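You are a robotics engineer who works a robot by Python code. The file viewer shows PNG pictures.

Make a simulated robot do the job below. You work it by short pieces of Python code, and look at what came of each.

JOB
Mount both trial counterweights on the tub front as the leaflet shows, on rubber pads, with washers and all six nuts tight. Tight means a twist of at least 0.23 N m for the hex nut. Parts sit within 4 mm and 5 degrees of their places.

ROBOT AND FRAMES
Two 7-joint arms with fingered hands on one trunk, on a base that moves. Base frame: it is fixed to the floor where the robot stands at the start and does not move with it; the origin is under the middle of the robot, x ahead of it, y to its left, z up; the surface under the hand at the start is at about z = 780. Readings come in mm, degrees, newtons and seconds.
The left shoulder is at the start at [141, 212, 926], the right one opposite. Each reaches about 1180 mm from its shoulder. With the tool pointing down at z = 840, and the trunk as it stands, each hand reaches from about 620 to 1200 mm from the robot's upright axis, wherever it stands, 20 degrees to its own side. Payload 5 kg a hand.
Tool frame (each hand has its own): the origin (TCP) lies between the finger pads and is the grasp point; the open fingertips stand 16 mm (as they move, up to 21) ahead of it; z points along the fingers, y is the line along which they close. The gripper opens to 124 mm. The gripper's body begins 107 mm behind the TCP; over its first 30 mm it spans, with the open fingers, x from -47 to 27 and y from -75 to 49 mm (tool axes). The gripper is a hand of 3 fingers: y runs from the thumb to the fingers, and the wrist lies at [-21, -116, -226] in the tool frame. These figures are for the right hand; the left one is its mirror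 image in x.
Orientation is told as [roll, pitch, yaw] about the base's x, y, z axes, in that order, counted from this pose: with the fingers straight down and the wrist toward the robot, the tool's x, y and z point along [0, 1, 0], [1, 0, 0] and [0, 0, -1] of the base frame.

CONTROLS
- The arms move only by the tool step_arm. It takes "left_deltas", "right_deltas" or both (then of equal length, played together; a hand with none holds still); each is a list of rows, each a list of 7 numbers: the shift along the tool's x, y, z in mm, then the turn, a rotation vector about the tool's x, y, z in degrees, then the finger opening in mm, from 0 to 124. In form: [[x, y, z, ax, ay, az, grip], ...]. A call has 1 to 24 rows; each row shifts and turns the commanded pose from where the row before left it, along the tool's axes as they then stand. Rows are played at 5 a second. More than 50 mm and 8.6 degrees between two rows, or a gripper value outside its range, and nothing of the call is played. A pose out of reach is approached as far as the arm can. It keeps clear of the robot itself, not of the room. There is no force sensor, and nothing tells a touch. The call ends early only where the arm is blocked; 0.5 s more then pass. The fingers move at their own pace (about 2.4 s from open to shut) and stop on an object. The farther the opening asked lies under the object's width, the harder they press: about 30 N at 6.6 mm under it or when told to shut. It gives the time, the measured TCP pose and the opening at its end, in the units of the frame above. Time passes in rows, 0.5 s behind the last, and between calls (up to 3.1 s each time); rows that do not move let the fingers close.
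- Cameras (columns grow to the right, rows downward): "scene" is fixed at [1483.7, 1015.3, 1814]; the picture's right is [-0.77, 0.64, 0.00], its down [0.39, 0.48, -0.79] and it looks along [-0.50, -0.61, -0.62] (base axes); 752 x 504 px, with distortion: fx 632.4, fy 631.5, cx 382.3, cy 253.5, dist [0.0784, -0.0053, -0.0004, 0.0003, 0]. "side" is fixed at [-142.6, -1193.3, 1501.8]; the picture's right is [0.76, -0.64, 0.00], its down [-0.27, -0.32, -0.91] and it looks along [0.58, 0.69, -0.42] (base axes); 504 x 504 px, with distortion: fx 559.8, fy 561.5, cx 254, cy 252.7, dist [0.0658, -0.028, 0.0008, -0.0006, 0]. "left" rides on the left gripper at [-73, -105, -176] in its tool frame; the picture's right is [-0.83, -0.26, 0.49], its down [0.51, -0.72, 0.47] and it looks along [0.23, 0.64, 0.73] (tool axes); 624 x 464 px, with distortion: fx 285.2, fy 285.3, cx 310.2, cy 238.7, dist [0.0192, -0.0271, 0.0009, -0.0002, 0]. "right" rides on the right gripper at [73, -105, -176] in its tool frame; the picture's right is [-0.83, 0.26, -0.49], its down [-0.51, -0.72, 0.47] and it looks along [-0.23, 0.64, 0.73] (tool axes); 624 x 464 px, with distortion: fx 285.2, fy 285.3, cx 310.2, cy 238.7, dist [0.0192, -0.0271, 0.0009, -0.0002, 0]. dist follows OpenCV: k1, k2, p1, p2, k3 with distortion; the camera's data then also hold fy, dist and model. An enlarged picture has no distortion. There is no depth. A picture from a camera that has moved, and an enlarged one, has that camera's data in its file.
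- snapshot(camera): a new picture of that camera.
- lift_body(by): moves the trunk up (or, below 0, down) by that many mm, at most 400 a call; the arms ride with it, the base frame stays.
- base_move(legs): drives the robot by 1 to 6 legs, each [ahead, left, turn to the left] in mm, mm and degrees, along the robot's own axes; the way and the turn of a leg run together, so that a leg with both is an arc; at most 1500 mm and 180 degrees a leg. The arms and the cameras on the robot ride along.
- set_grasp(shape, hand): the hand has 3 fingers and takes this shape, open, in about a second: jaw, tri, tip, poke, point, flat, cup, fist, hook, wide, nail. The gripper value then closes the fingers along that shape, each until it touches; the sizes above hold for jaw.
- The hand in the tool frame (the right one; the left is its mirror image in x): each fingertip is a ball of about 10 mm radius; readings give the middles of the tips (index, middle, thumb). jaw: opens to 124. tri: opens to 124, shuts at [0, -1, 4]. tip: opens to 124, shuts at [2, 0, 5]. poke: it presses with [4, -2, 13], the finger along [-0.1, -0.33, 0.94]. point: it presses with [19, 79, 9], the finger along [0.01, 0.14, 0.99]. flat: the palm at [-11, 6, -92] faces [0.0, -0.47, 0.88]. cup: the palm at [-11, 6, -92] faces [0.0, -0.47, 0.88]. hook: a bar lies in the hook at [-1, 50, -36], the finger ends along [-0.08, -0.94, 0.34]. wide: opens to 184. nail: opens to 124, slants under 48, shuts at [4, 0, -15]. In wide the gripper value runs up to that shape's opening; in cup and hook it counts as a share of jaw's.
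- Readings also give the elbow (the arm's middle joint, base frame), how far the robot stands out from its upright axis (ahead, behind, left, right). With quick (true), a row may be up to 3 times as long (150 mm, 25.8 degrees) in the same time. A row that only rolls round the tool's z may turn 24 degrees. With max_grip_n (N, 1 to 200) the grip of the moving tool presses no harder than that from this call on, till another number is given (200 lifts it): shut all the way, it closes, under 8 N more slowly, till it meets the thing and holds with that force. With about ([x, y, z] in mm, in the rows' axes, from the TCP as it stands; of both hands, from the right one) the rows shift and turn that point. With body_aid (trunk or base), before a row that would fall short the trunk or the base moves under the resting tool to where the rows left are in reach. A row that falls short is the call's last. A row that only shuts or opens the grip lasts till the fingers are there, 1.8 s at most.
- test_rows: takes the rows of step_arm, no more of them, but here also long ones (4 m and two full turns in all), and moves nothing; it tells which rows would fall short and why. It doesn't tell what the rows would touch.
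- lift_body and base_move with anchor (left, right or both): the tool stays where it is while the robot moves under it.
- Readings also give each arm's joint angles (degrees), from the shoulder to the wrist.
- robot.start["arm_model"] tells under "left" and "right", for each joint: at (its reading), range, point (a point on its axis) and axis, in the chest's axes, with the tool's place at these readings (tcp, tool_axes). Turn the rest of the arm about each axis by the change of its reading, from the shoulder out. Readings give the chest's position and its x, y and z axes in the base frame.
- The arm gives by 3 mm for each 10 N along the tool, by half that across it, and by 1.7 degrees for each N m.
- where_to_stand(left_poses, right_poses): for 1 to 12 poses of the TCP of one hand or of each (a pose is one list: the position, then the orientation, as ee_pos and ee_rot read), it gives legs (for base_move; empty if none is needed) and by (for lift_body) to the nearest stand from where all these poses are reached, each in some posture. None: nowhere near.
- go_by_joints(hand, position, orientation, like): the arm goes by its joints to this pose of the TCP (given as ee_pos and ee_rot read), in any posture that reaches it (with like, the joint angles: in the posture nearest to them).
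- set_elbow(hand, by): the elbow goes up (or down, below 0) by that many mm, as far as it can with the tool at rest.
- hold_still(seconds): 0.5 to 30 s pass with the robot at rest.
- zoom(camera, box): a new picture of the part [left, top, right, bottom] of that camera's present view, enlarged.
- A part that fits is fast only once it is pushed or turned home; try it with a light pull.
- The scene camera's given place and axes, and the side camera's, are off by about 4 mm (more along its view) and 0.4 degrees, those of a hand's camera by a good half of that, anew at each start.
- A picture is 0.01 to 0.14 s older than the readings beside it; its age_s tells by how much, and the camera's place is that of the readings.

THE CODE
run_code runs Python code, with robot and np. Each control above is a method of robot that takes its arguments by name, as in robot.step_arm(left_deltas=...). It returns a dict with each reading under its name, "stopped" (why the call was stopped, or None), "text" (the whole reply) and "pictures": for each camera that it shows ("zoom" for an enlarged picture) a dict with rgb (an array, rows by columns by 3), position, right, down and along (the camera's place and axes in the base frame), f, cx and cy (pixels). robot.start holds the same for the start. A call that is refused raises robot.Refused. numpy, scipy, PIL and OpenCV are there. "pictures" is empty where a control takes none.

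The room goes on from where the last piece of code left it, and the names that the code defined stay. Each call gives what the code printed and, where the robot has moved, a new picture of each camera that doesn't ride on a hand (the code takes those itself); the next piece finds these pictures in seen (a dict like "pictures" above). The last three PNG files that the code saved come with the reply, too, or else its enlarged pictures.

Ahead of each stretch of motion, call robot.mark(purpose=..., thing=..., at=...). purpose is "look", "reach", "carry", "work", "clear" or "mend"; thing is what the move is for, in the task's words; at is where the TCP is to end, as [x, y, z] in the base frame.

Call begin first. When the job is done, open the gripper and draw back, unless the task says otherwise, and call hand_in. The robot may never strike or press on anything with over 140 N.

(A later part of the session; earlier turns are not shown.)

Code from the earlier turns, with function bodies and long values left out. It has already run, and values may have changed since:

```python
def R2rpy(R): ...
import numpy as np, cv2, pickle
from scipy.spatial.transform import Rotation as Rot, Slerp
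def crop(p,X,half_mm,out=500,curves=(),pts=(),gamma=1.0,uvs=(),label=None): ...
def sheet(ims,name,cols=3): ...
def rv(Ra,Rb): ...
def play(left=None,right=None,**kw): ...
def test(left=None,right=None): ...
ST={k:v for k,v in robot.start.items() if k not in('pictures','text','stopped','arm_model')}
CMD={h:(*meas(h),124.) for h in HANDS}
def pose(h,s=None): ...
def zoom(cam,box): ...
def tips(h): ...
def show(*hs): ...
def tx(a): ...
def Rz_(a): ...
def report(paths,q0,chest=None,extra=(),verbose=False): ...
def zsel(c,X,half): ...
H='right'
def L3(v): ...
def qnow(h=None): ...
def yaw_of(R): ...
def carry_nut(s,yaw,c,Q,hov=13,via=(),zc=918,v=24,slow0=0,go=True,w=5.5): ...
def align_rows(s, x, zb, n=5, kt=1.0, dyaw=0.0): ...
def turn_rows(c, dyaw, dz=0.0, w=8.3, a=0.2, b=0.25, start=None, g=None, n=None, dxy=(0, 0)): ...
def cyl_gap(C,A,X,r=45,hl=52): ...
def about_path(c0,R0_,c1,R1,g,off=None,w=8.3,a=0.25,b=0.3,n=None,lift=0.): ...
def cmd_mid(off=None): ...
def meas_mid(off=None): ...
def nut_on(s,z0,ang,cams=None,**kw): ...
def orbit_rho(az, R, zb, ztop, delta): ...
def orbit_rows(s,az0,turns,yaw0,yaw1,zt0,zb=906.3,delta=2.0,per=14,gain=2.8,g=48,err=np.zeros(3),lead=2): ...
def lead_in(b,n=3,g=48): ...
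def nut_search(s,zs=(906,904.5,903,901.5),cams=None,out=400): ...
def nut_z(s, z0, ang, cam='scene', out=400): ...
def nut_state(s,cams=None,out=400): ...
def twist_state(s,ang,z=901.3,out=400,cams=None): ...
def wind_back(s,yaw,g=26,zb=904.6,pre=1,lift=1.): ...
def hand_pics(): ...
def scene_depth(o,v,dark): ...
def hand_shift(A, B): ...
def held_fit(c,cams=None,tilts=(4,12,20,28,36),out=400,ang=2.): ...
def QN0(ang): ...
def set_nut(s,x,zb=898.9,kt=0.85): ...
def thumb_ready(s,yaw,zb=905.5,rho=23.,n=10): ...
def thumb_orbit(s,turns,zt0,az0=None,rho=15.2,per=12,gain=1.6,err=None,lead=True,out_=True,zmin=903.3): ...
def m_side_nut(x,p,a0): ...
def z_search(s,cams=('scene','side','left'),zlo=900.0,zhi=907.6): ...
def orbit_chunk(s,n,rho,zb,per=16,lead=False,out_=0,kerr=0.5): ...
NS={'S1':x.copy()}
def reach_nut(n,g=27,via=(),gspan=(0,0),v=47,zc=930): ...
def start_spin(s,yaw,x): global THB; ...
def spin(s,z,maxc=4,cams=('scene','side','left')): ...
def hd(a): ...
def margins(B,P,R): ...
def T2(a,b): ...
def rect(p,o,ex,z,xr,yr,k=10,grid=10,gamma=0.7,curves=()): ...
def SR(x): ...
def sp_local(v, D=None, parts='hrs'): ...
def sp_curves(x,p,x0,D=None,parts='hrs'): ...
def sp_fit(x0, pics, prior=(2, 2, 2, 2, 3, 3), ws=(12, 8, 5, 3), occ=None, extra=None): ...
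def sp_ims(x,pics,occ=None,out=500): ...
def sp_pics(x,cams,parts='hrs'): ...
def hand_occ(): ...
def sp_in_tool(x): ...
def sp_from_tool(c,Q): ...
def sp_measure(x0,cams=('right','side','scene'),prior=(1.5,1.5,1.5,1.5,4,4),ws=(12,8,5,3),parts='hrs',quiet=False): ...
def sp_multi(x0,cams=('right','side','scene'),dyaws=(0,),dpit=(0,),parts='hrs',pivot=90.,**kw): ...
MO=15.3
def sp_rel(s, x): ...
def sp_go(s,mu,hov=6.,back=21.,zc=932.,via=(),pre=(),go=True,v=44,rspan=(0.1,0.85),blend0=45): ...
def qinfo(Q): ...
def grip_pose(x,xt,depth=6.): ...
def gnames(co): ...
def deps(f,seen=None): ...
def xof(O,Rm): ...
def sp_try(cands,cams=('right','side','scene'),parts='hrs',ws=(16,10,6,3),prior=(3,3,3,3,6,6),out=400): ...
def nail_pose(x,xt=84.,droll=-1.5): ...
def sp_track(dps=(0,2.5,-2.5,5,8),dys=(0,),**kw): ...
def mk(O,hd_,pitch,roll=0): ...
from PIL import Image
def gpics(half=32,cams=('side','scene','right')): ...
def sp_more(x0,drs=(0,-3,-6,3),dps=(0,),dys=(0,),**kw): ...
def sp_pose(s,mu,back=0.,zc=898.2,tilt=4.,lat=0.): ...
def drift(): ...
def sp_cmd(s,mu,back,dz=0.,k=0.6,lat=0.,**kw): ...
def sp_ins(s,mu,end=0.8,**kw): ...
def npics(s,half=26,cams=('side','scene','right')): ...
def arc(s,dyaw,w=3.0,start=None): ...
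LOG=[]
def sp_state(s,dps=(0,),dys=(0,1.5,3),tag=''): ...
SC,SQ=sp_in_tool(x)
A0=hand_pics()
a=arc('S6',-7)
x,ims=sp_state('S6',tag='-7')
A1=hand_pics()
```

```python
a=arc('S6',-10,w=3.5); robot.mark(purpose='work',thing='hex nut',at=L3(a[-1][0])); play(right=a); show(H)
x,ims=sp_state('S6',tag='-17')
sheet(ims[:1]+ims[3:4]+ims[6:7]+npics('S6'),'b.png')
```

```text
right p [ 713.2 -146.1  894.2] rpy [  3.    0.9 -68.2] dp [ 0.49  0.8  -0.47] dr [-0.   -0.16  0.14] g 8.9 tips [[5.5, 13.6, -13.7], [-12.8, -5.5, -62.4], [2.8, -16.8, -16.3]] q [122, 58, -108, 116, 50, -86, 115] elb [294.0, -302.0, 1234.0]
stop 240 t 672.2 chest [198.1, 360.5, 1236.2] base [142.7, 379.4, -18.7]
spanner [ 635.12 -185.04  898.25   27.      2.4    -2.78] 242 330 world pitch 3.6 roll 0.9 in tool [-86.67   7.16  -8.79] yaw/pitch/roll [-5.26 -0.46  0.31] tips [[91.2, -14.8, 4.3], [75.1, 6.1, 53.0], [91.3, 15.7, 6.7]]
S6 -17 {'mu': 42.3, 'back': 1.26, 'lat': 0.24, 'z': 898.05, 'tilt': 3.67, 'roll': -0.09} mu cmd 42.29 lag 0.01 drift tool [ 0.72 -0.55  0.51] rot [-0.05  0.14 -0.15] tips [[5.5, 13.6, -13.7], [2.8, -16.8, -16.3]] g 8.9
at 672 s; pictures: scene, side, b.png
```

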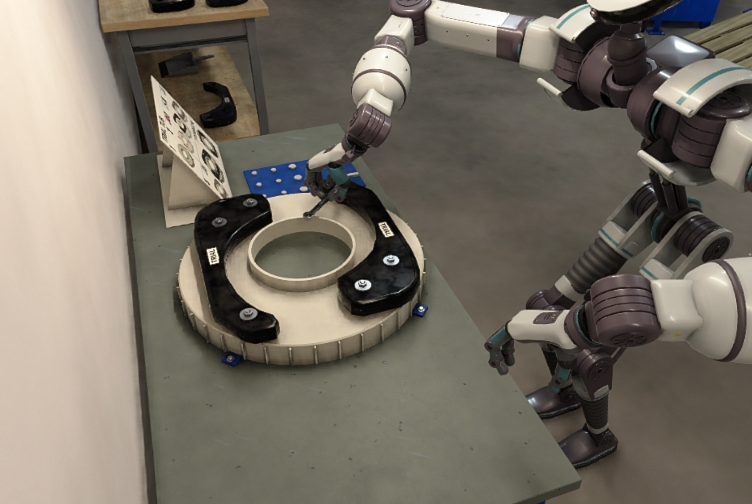

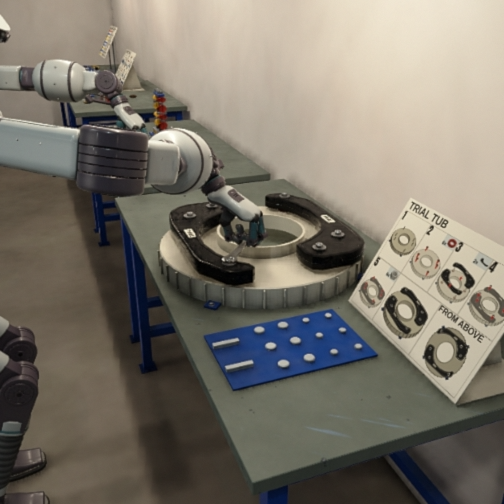

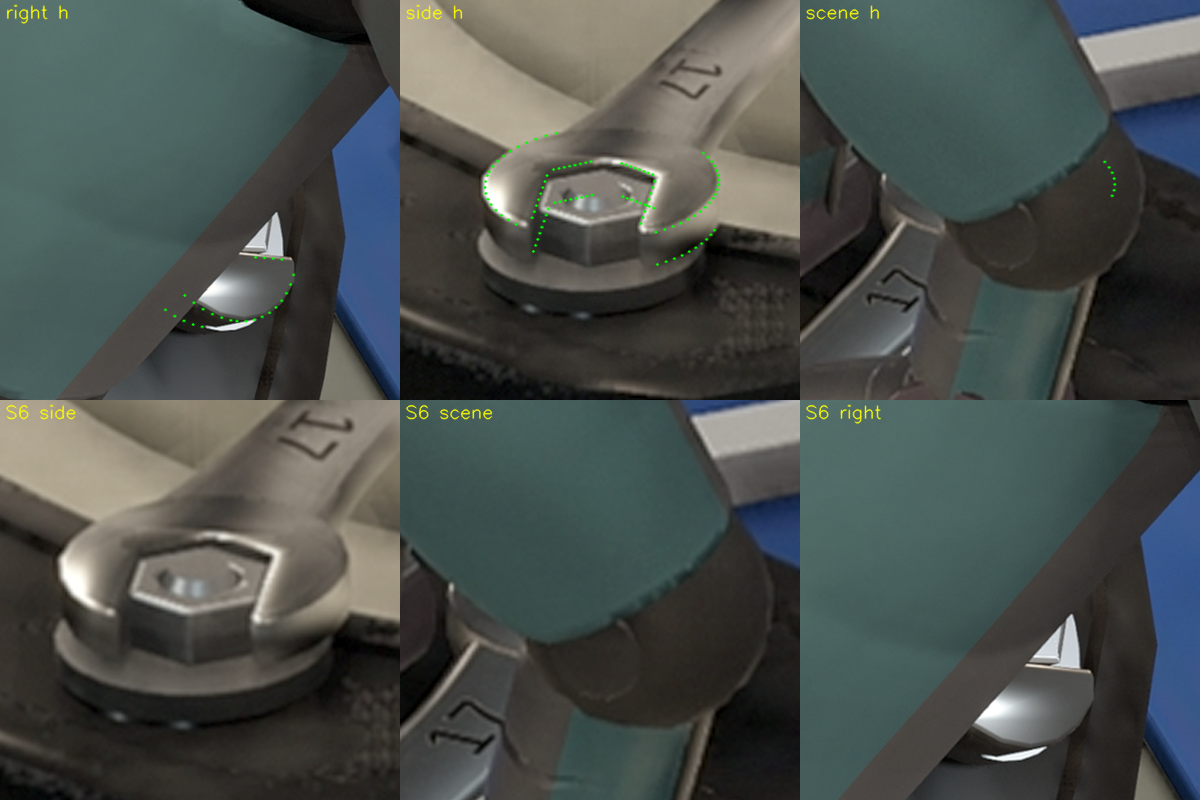

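```python
a=arc('S6',-60,w=5); print(report({H:a},{H:qnow()})); print(test(right=a)[:60])
a=arc('S6',-15,w=4); robot.mark(purpose='work',thing='hex nut',at=L3(a[-1][0])); play(right=a); show(H)
x,ims=sp_state('S6',tag='-32')
sheet(ims[:1]+ims[3:4]+ims[6:7]+npics('S6'),'b.png')
```

```text
| right margin 6 (j6) room 157 dq 3.7 err 0.0 end [118, 51, -102, 95, 71, -109, 154]
every row is in reach
right fingertips at the last pose, as 
right p [ 720.9 -168.9  895.1] rpy [  2.8   1.1 -83.3] dp [0.21 0.25 0.42] dr [0.13 0.07 0.13] g 9.0 tips [[5.5, 13.6, -13.7], [-12.8, -5.5, -62.4], [2.8, -16.8, -16.3]] q [119, 54, -106, 110, 54, -93, 125] elb [316.0, -293.0, 1234.0]
stop 241 t 673.5 chest [195.4, 359.6, 1243.8] base [142.7, 379.4, -18.7]
spanner [ 635.33 -186.35  898.51   11.8     1.7    -3.37] 332 442 world pitch 3.6 roll 1.0 in tool [-86.7    7.2   -7.89] yaw/pitch/roll [-5.08 -0.73  0.2 ] tips [[91.3, -14.5, 4.7], [75.4, 6.2, 53.5], [91.4, 16.0, 7.2]]
S6 -32 {'mu': 27.1, 'back': 0.68, 'lat': 0.09, 'z': 898.32, 'tilt': 3.78, 'roll': -0.02} mu cmd 27.29 lag -0.19 drift tool [ 0.26 -0.23 -0.4 ] rot [ 0.14 -0.06 -0.13] tips [[5.5, 13.6, -13.7], [2.8, -16.8, -16.3]] g 9.0
at 674 s; pictures: scene, side, b.png
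```

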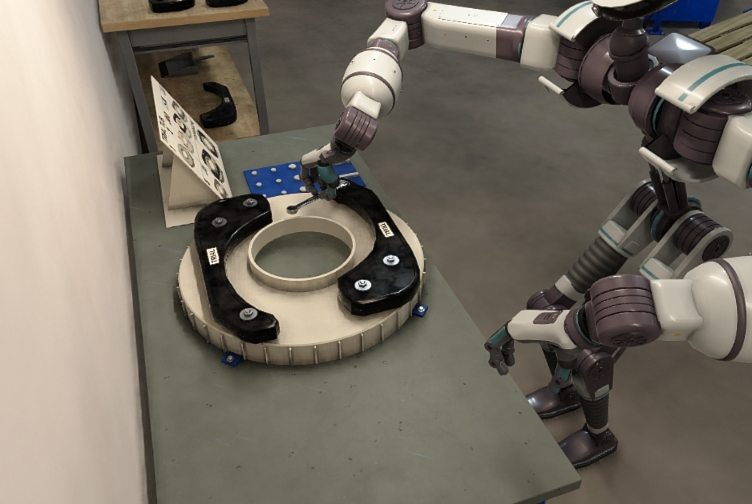

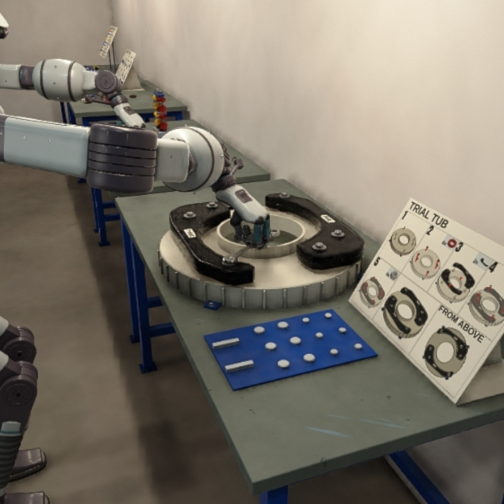

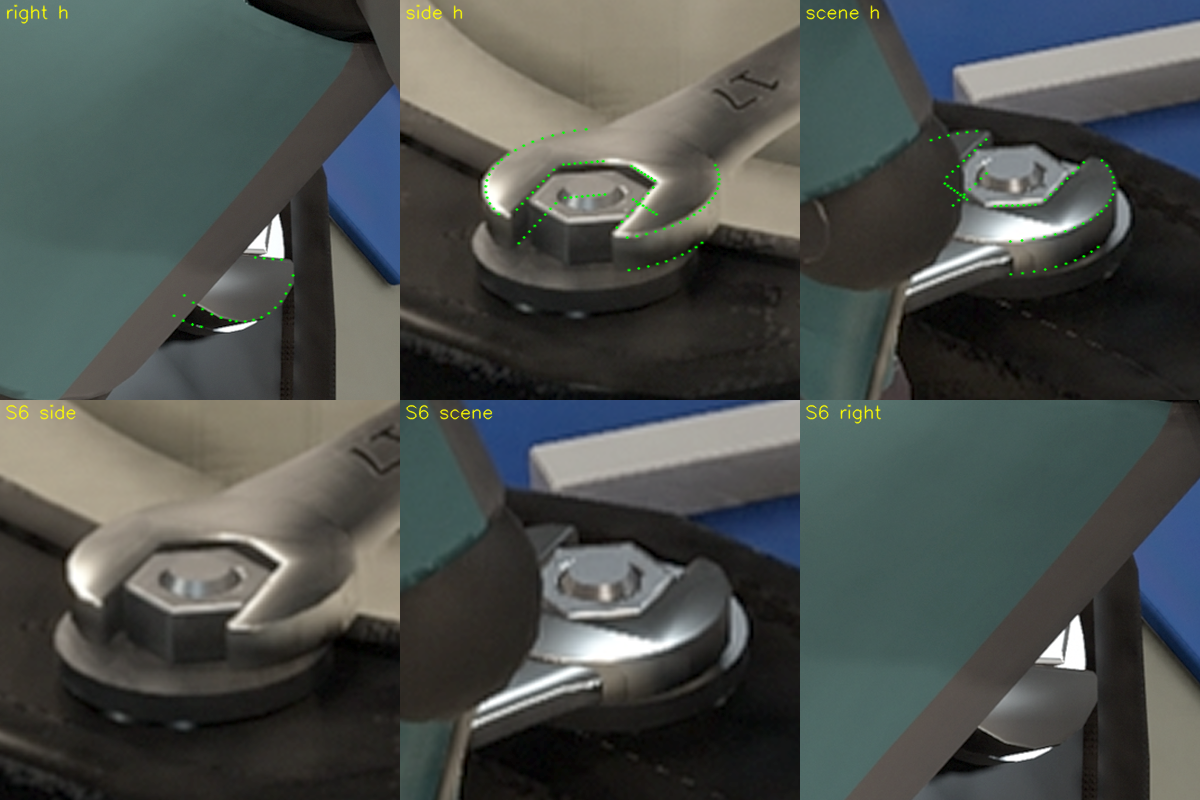

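```python
a=arc('S6',-20,w=4.5); robot.mark(purpose='work',thing='hex nut',at=L3(a[-1][0])); play(right=a); show(H)
x,ims=sp_state('S6',tag='-52')
sheet(ims[:1]+ims[3:4]+ims[6:7]+npics('S6'),'b.png')
```

```text
right p [ 721.4 -200.3  894.3] rpy [   2.7    0.7 -103.2] dp [-0.36  0.26 -0.31] dr [-0.19  0.25  0.15] g 9.1 tips [[5.5, 13.6, -13.7], [-12.8, -5.5, -62.4], [2.8, -16.8, -16.3]] q [119, 52, -105, 103, 61, -102, 138] elb [338.0, -285.0, 1225.0]
stop 242 t 675.1 chest [196.0, 360.7, 1238.3] base [142.7, 379.4, -18.7]
spanner [ 635.32 -187.68  898.39   -7.93    0.45   -3.64] 399 506 world pitch 3.5 roll 0.9 in tool [-86.39   7.33  -8.21] yaw/pitch/roll [-5.32 -0.8   0.56] tips [[91.0, -14.7, 4.3], [75.2, 6.4, 53.1], [91.2, 15.8, 6.7]]
S6 -52 {'mu': 7.37, 'back': 0.29, 'lat': 0.02, 'z': 898.19, 'tilt': 3.67, 'roll': -0.02} mu cmd 7.29 lag 0.08 drift tool [-0.43 -0.16  0.29] rot [-0.24 -0.21 -0.16] tips [[5.5, 13.6, -13.7], [2.8, -16.8, -16.3]] g 9.1
at 675 s; pictures: scene, side, b.png
```

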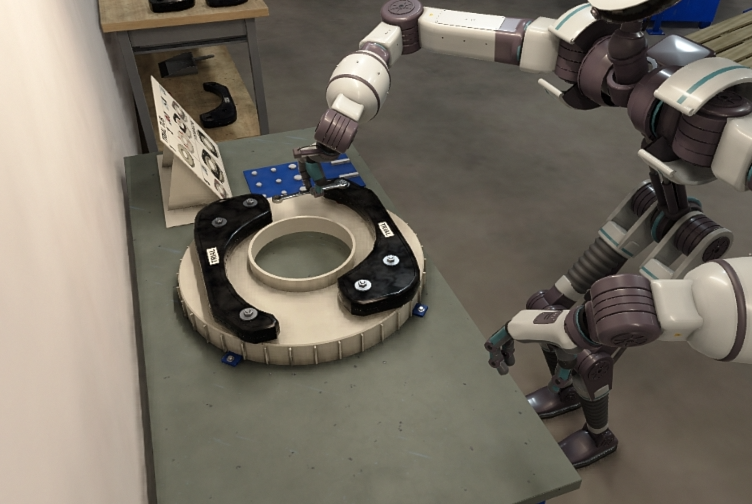

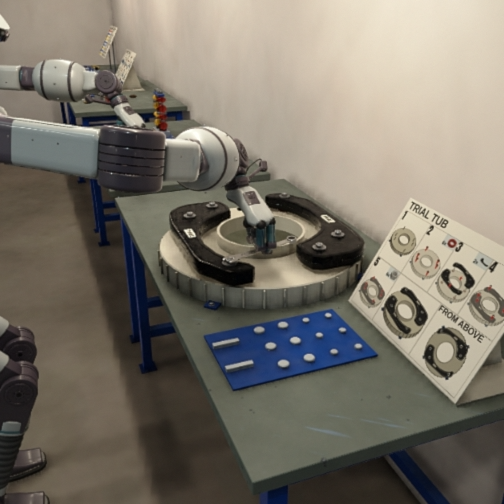

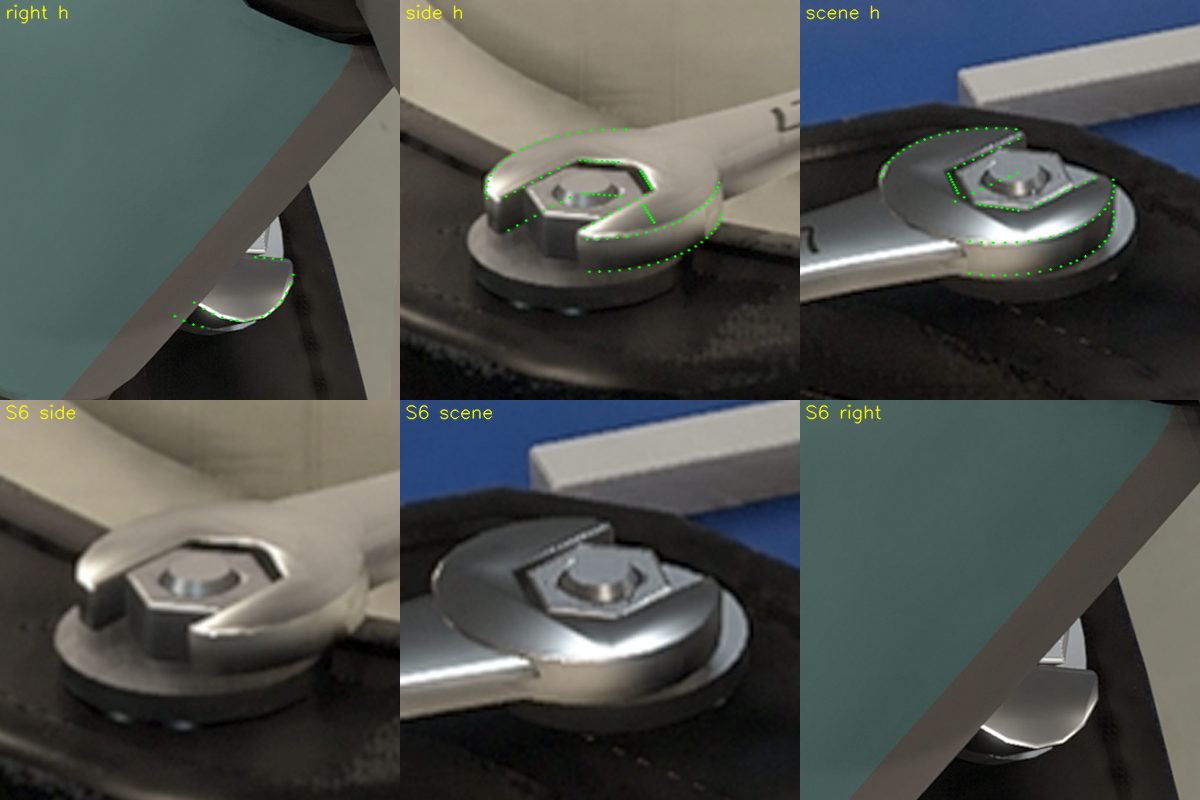

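```python
import cv2
FB=dict(f=[270,240,374,317],r=[118,188,222,265])
def fpics():
    o={k:zoom('right',b) for k,b in FB.items()}
    return o
F52=fpics()
a=arc('S6',-15,w=4.5); robot.mark(purpose='work',thing='hex nut',at=L3(a[-1][0])); play(right=a); show(H)
x,ims=sp_state('S6',tag='-67')
F67=fpics()
print(F67['f']['rgb'].shape,F67['f']['f'])
Image.fromarray(np.vstack([np.hstack([F[k]['rgb'] for k in 'fr']) for F in (F52,F67)])).save('a.png')
sheet(ims[:1]+ims[3:4]+ims[6:7]+npics('S6'),'b.png')
```

```text
right p [ 715.3 -222.3  894. ] rpy [   2.7    1.  -118.2] dp [-0.1   1.1  -0.62] dr [0.12 0.17 0.23] g 9.1 tips [[5.5, 13.6, -13.7], [-12.8, -5.5, -62.4], [2.8, -16.8, -16.3]] q [118, 51, -103, 98, 66, -106, 147] elb [346.0, -284.0, 1221.0]
stop 243 t 676.5 chest [196.2, 360.6, 1238.6] base [142.7, 379.4, -18.7]
spanner [ 635.26 -188.5   898.32  -22.54   -0.44   -3.7 ] 399 521 world pitch 3.6 roll 1.0 in tool [-86.24   7.93  -8.48] yaw/pitch/roll [-5.64 -0.82  0.38] tips [[90.8, -14.6, 4.0], [75.2, 6.4, 52.8], [91.1, 15.9, 6.4]]
S6 -67 {'mu': -7.24, 'back': 0.25, 'lat': 0.03, 'z': 898.12, 'tilt': 3.72, 'roll': 0.03} mu cmd -7.71 lag 0.47 drift tool [-0.63 -0.91  0.6 ] rot [ 0.03 -0.21 -0.23] tips [[5.5, 13.6, -13.7], [2.8, -16.8, -16.3]] g 9.1
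(458, 624, 3) 1703.4
at 677 s; pictures: scene, side, a.png, b.png
```

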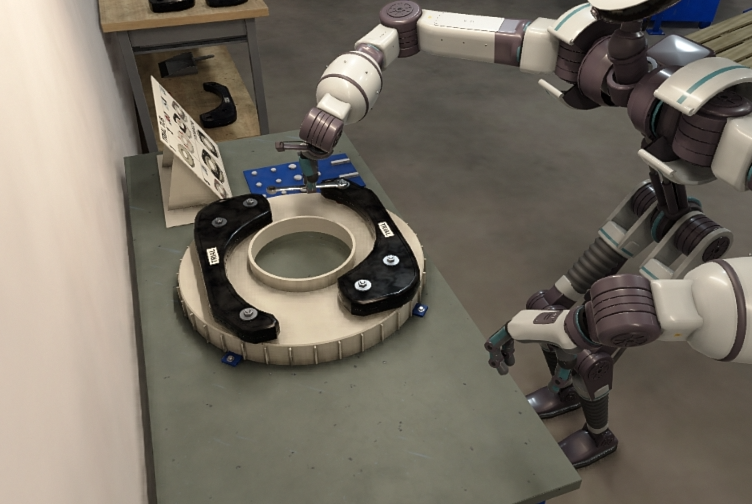

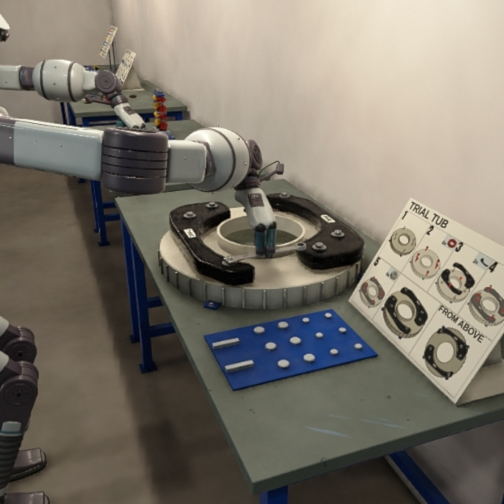

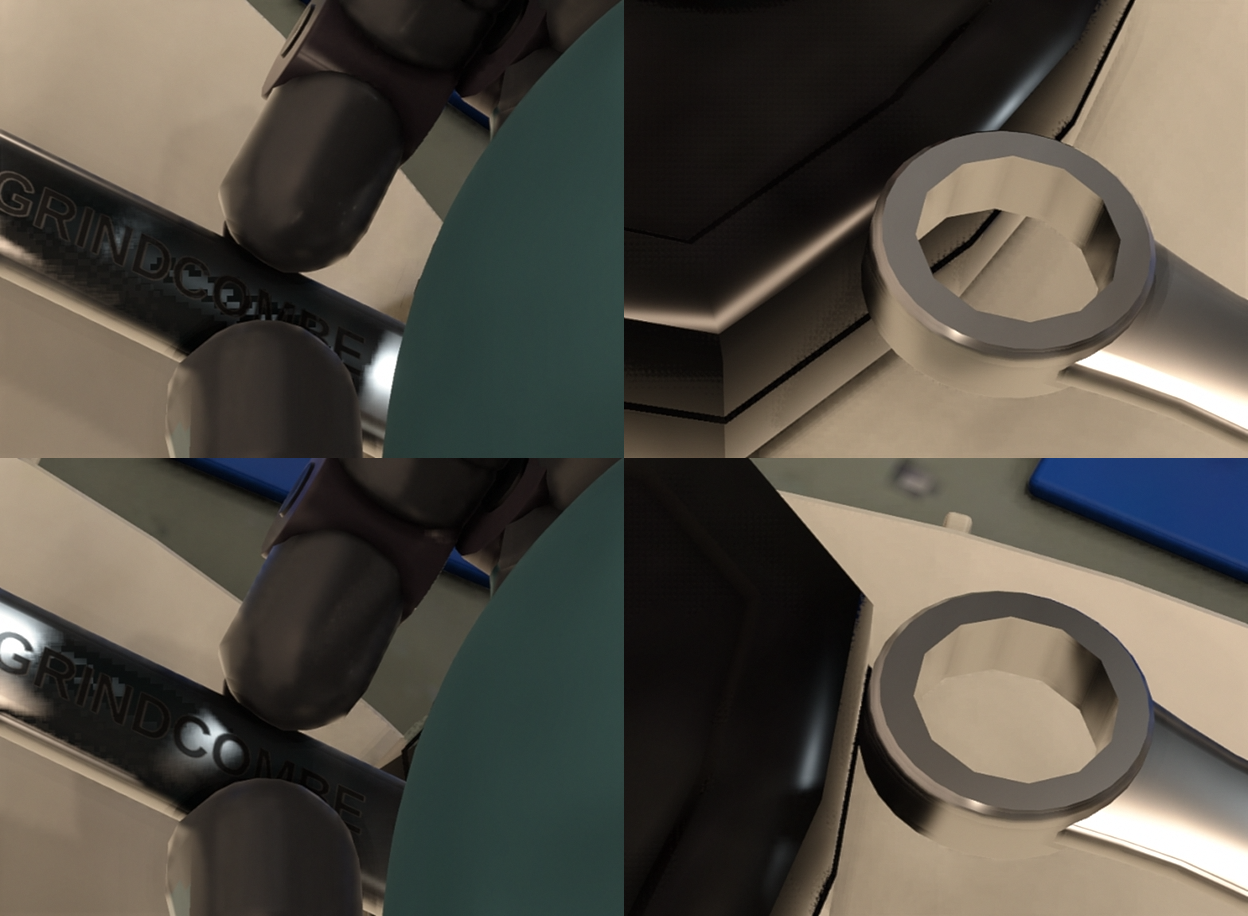

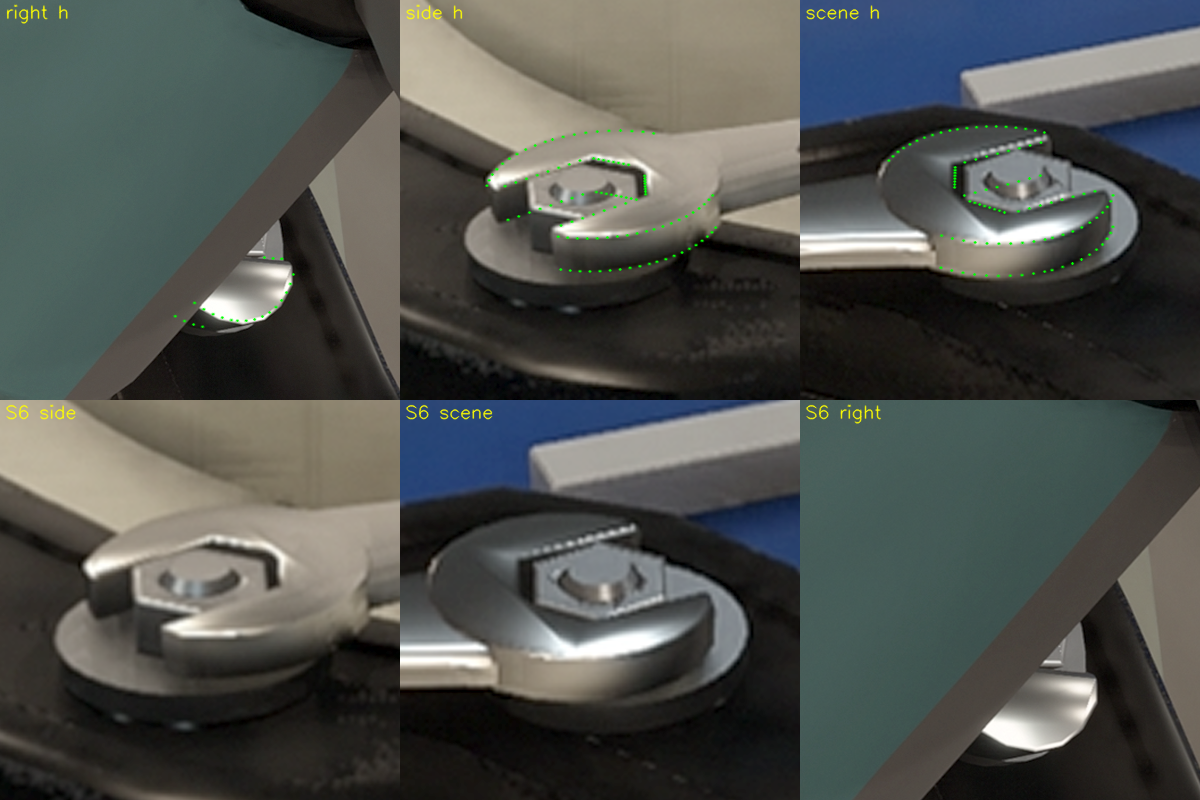

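```python
a=arc('S6',-10,w=4.); print(report({H:a},{H:qnow()})); robot.mark(purpose='work',thing='hex nut',at=L3(a[-1][0])); play(right=a); show(H)
x,ims=sp_state('S6',tag='-77')
F77=fpics()
Image.fromarray(np.vstack([np.hstack([F[k]['rgb'] for k in 'fr']) for F in (F67,F77)])).save('a.png')
sheet(ims[:1]+ims[3:4]+ims[6:7]+npics('S6'),'b.png')
```

```text
| right margin 6 (j6) room 157 dq 2.0 err 0.0 end [117, 50, -102, 94, 70, -109, 153]
right p [ 708.2 -236.4  893.3] rpy [   2.9    0.9 -128. ] dp [ 0.16  0.91 -1.36] dr [-0.01  0.03  0.4 ] g 9.1 tips [[5.5, 13.6, -13.7], [-12.8, -5.5, -62.4], [2.8, -16.8, -16.3]] q [117, 50, -102, 95, 70, -109, 154] elb [347.0, -280.0, 1220.0]
stop 244 t 677.6 chest [198.3, 359.2, 1238.1] base [142.7, 379.4, -18.7]
spanner [ 635.18 -189.23  898.35  -32.44   -0.95   -3.24] 399 530 world pitch 3.2 roll 0.9 in tool [-86.21   7.66  -9.52] yaw/pitch/roll [-5.56 -0.29  0.32] tips [[90.7, -14.8, 3.8], [74.6, 6.3, 52.5], [91.0, 15.7, 6.2]]
S6 -77 {'mu': -17.14, 'back': 0.36, 'lat': -0.14, 'z': 898.17, 'tilt': 3.37, 'roll': 0.05} mu cmd -17.71 lag 0.57 drift tool [-0.51 -0.8   1.35] rot [-0.01 -0.03 -0.4 ] tips [[5.5, 13.6, -13.7], [2.8, -16.8, -16.3]] g 9.1
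at 678 s; pictures: scene, side, a.png, b.png
```

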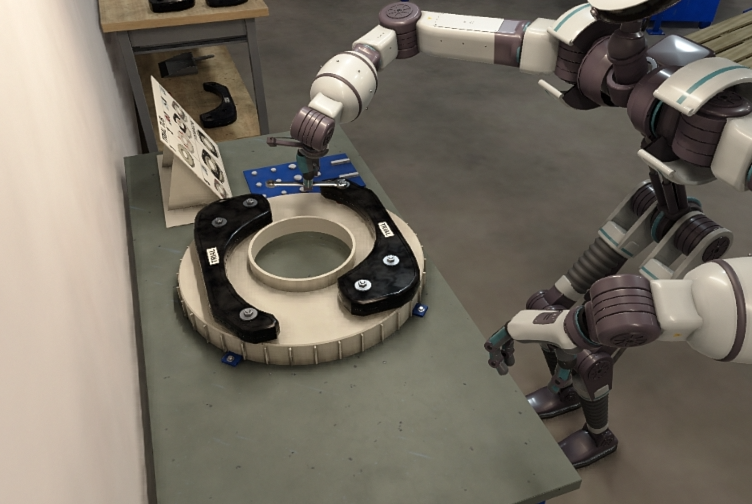

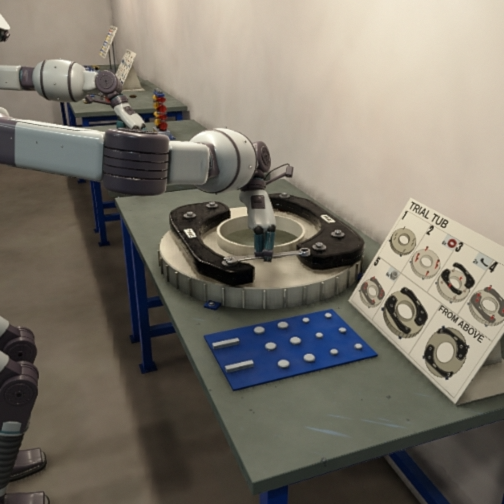

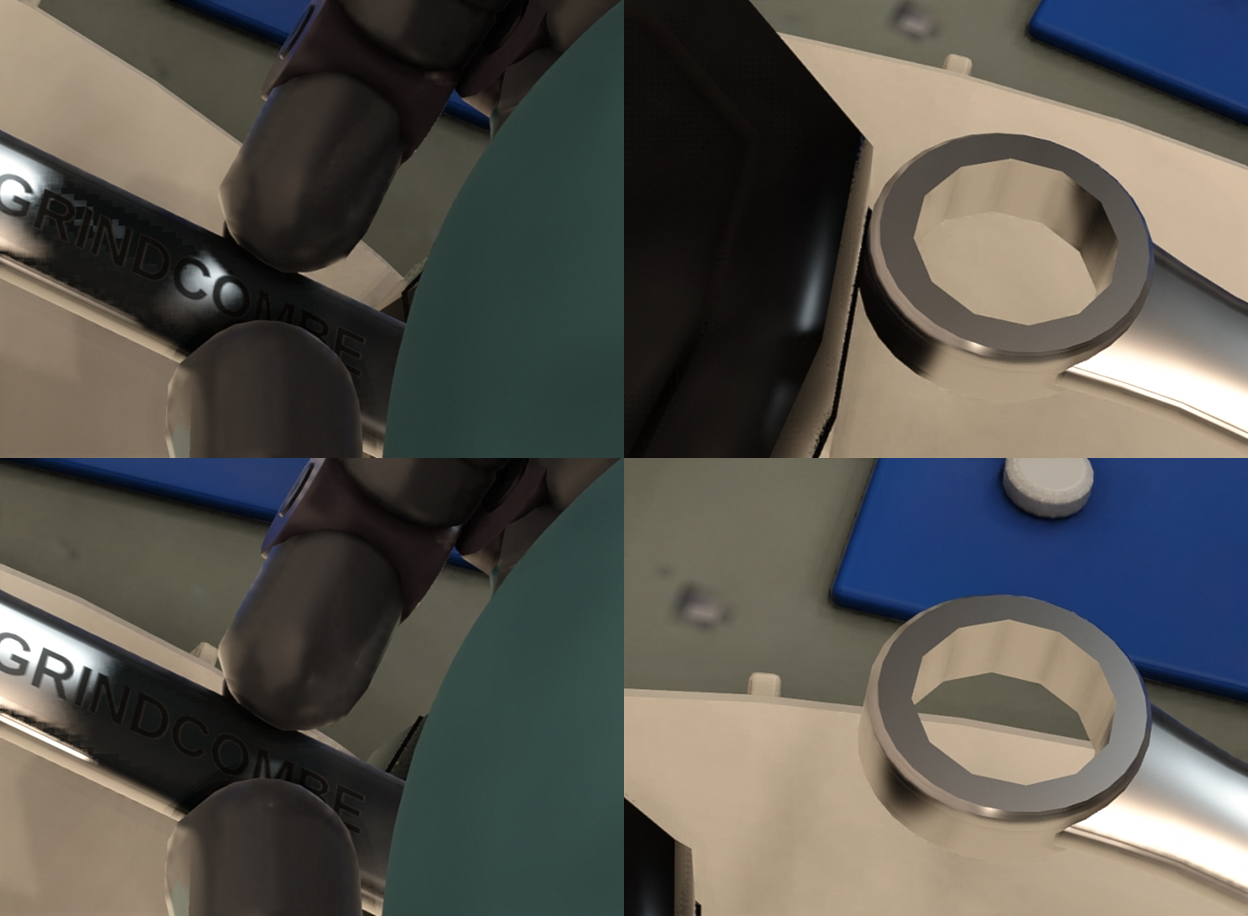

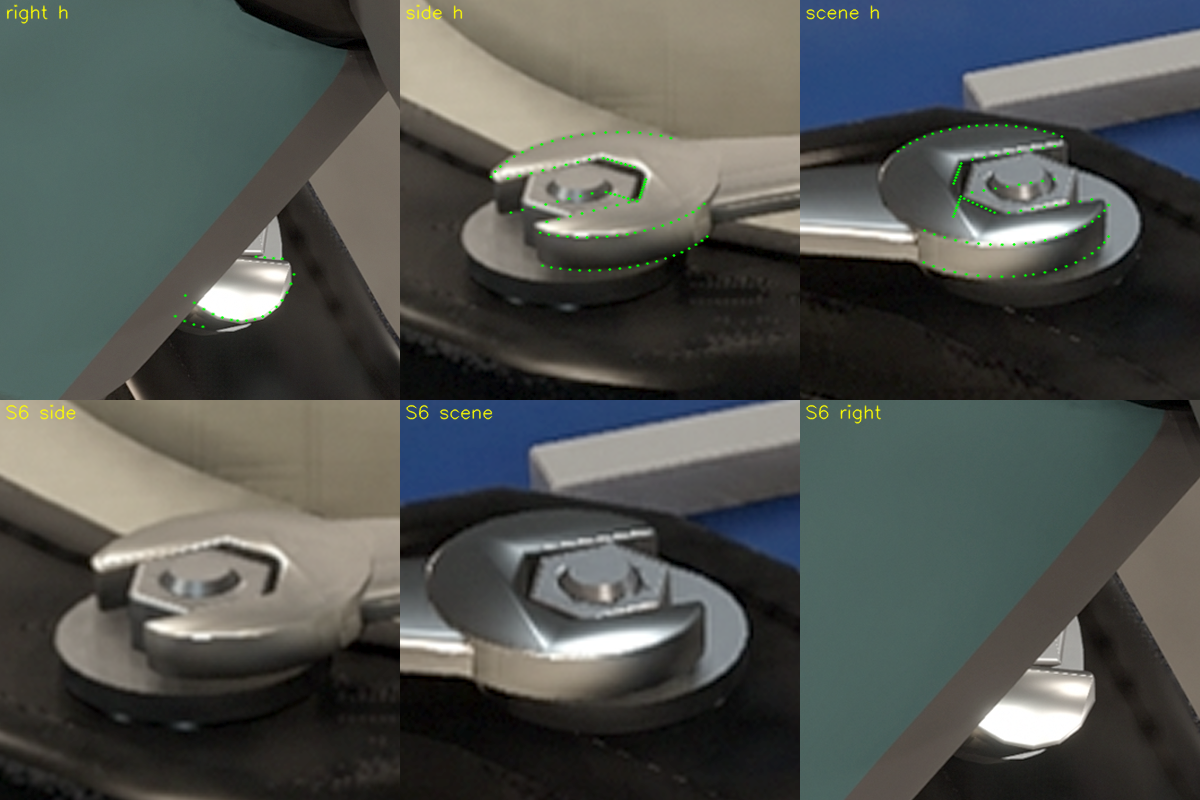

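```python
SC,SQ=sp_in_tool(x); SQ=SQ@tx(0.5); print(SC,qinfo(SQ))
def sp_nom(s,mu,back,dz=0.,**kw):
    t,R=sp_pose(s,mu,back,**kw); return (t+[0,0,dz],R,0.)
def blend0(rows,n=4):
    # rows are nominal poses; fade the present command offset out over the first n rows
    return rows
def rebite(s,mu0,mu1,off=None,bk=24.,w=8.2):
    # mu0: the nut's heading now; out along it, round at bk, to the pre-insert pose at mu1
    rows=[sp_nom(s,mu0-0.5,0.5),sp_nom(s,mu0,5.5),sp_nom(s,mu0,13),sp_nom(s,mu0+1,20.5,0.5)]
    d=mu1-mu0-1; 
    st=[3.5,6.5]; mid_=d-2*sum(st)+1; n=int(np.ceil(mid_/w)); steps=st+[mid_/n]*n+[6.5,2.5]
    m=mu0+1
    for i,u in enumerate(steps):
        m+=u; rows.append(sp_nom(s,m,bk if i<len(steps)-1 else bk-1,1.5 if i<len(steps)-1 else 1.))
    return rows
a=rebite('S6',-14.3,105.7); print(len(a),report({H:a},{H:qnow()}),test(right=a)[:40])
print('first step',(a[0][0]-CMD[H][0]).round(1),rv(CMD[H][1],a[0][1]).round(1),'last',a[-1][0].round(1),R2rpy(a[-1][1]).round(1))
```

```text
[-86.21   7.66  -9.52] [-5.56 -0.29  0.82]
21  | right margin 6 (j6) room 156 dq 9.2 err 0.0 end [126, 75, -115, 130, 52, -49, 57] every row is in reach
right fingertips a
first step [ 2.2  4.1 -0.4] [-0.7 -0.3  2.7] last [625.3 -76.  895.3] [ 3.5  0.6 -5.2]
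at 678 s; pictures: scene, side
```

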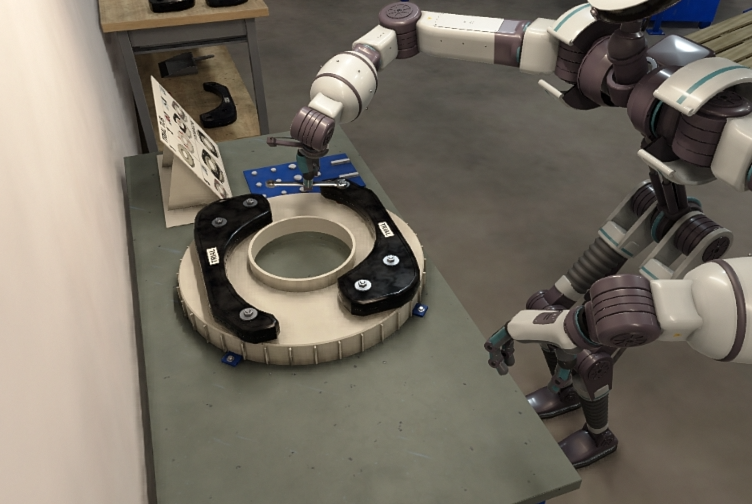

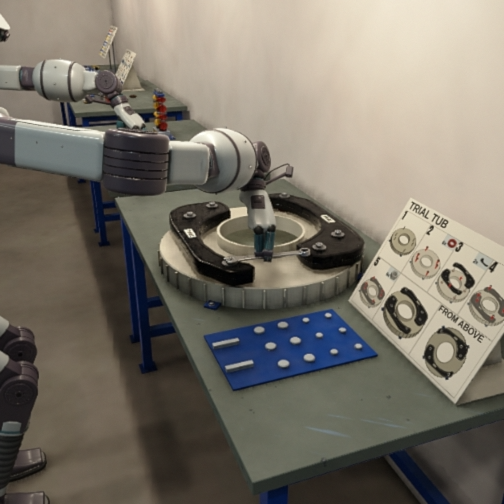

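```python
r=nut_on('S6',901.,15.7,('side','scene')); i0=r[1]
robot.mark(purpose='work',thing='spanner',at=L3(a[-1][0])); play(right=a); show(H)
Fu=fpics()
x,ims=sp_state('S6',tag='pre2',dps=(0,2,-2),dys=(0,1.5,-1.5))
r=nut_on('S6',901.,15.7,('side','scene'))
Image.fromarray(np.vstack([np.hstack([F[k]['rgb'] for k in 'fr']) for F in (F77,Fu)])).save('a.png')
sheet(ims[:1]+ims[3:4]+ims[6:7]+i0[:1]+r[1],'b.png')
```

```text
nut [ 632.81 -186.87  902.97   16.64   -3.81    5.38] in tool [-89.29   7.18 -14.29] ang-yaw 24.7 122 223
right p [625.6 -76.1 894.3] rpy [ 3.2  0.6 -5.2] dp [ 0.36 -0.13 -1.03] dr [-0.32 -0.02  0.01] g 6.5 tips [[5.9, 11.7, -15.2], [-13.4, -1.7, -70.1], [3.2, -17.8, -14.3]] q [125, 75, -115, 130, 51, -49, 57] elb [148.0, -328.0, 1238.0]
stop 245 t 682.2 chest [197.1, 360.3, 1242.1] base [142.8, 379.4, -18.7]
spanner [ 623.67 -163.05  900.04   88.5     2.74    2.94] 187 334 world pitch 2.7 roll 3.0 in tool [-86.31   5.83 -10.68] yaw/pitch/roll [-3.62  0.56  2.62] tips [[91.6, -11.4, 6.0], [72.7, 5.7, 59.9], [90.8, 18.1, 3.7]]
S6 pre2 {'mu': 103.74, 'back': 23.23, 'lat': 2.33, 'z': 899.87, 'tilt': 3.37, 'roll': 2.2} mu cmd 105.70 lag -1.96 drift tool [-0.16  0.38  1.02] rot [-0.04 -0.32 -0.01] tips [[5.9, 11.7, -15.2], [3.2, -17.8, -14.3]] g 6.5
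nut [ 632.   -188.11  900.88   16.85    0.13   -1.17] in tool [-110.43   16.37  -12.97] ang-yaw 22.0 160 223
at 682 s; pictures: scene, side, a.png, b.png
```

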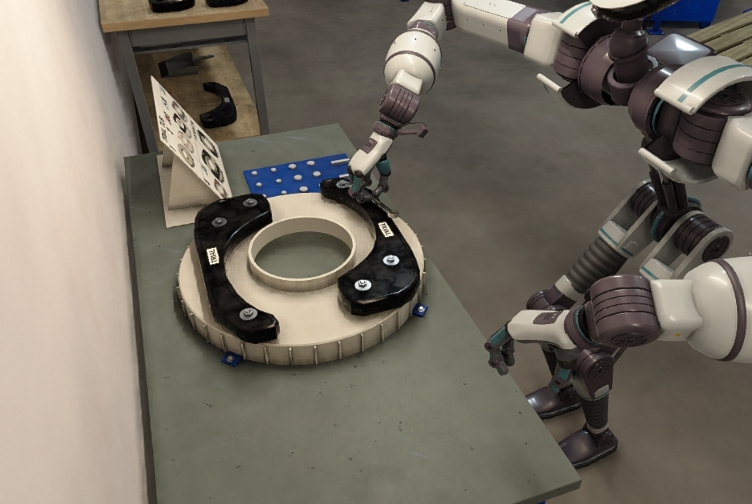

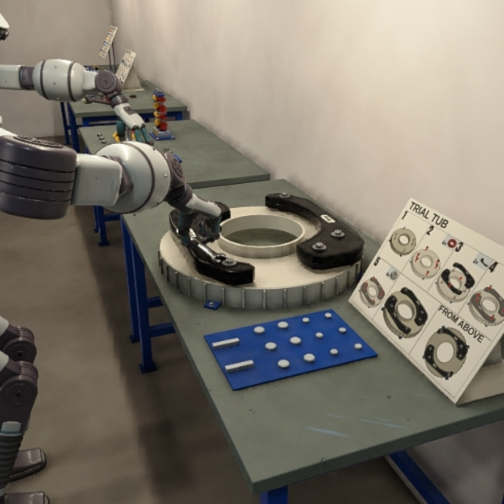

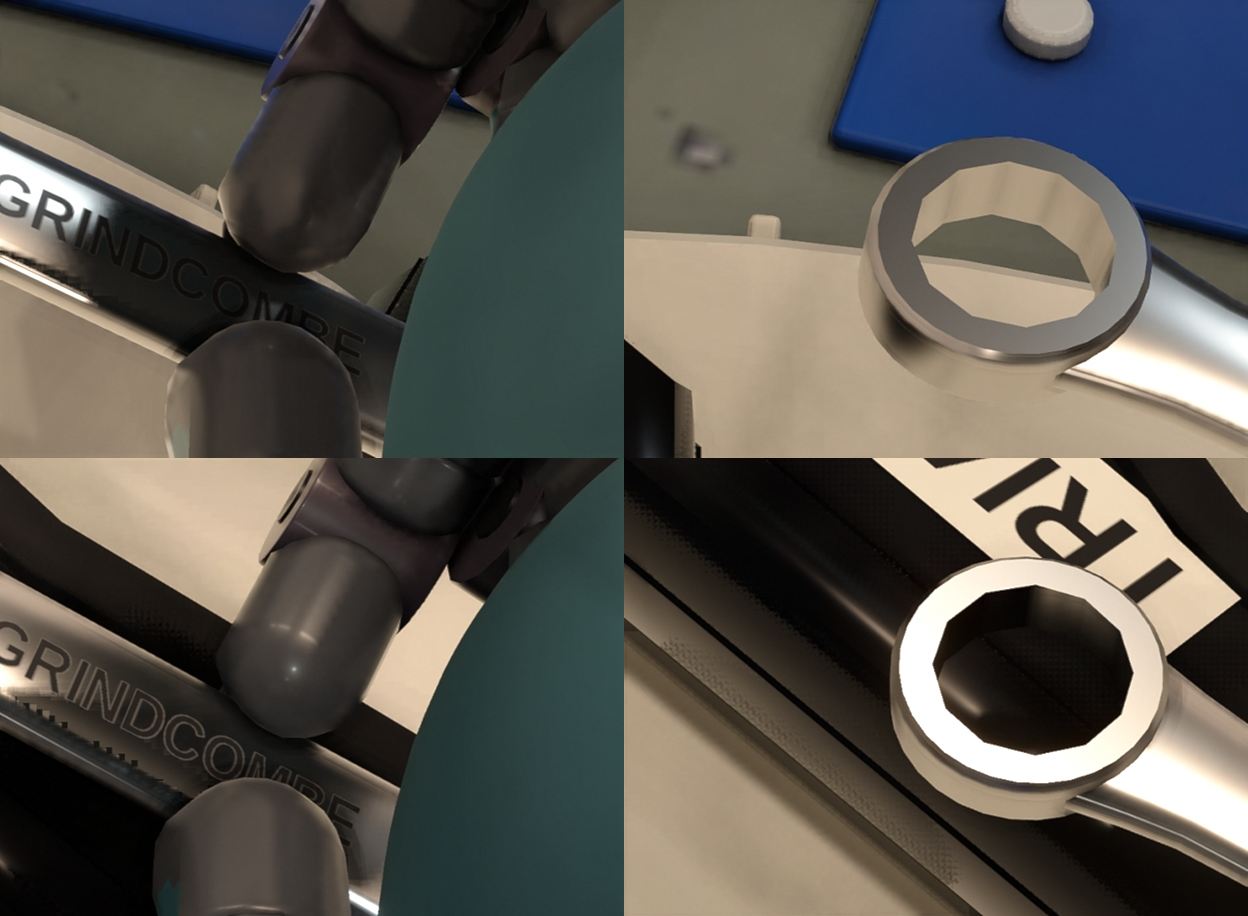

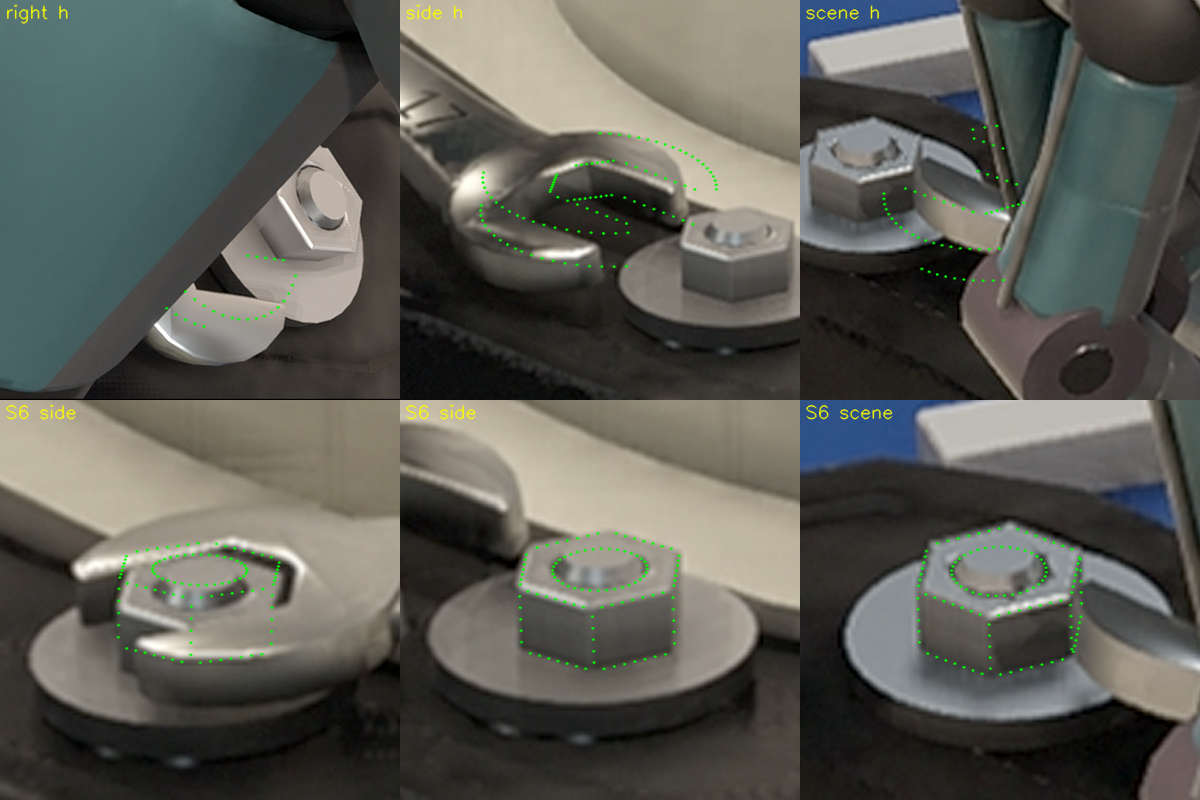

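```python
NS['S6']=np.array([632.,-188.1,900.9,16.85,0,0])
x0=x.copy()
x,ims=sp_more(x0,drs=(-20,-15,-10,10,15,20),dps=(0,2,-2),dys=(0,-2),ws=(16,10,6,3))
x,ims=sp_more(x,drs=(0,-3,3),dps=(0,1,-1),dys=(0,1,-1),ws=(8,5,3))
print(sp_rel('S6',x))
sheet(ims,'b.png'); sheet(gpics(),'a.png')
```

```text
spanner [ 618.18 -162.66  899.8    85.87    1.82   -9.68] 286 396 world pitch 2.5 roll -9.5 in tool [-86.43   0.32 -10.4 ] yaw/pitch/roll [ -1.26   0.71 -10.03] tips [[92.0, -14.2, 3.5], [72.3, -10.1, 59.8], [90.0, 15.0, 7.7]]
spanner [ 618.1  -162.68  899.76   85.82    1.84   -9.52] 307 393 world pitch 2.5 roll -9.4 in tool [-86.46   0.25 -10.35] yaw/pitch/roll [-1.21  0.69 -9.88] tips [[92.0, -14.2, 3.6], [72.4, -10.0, 59.8], [90.0, 15.0, 7.7]]
{'mu': np.float64(101.11), 'back': np.float64(24.62), 'lat': np.float64(8.86), 'z': np.float64(899.74), 'tilt': np.float64(-0.03), 'roll': np.float64(-9.7)}
at 682 s; pictures: b.png, a.png
```

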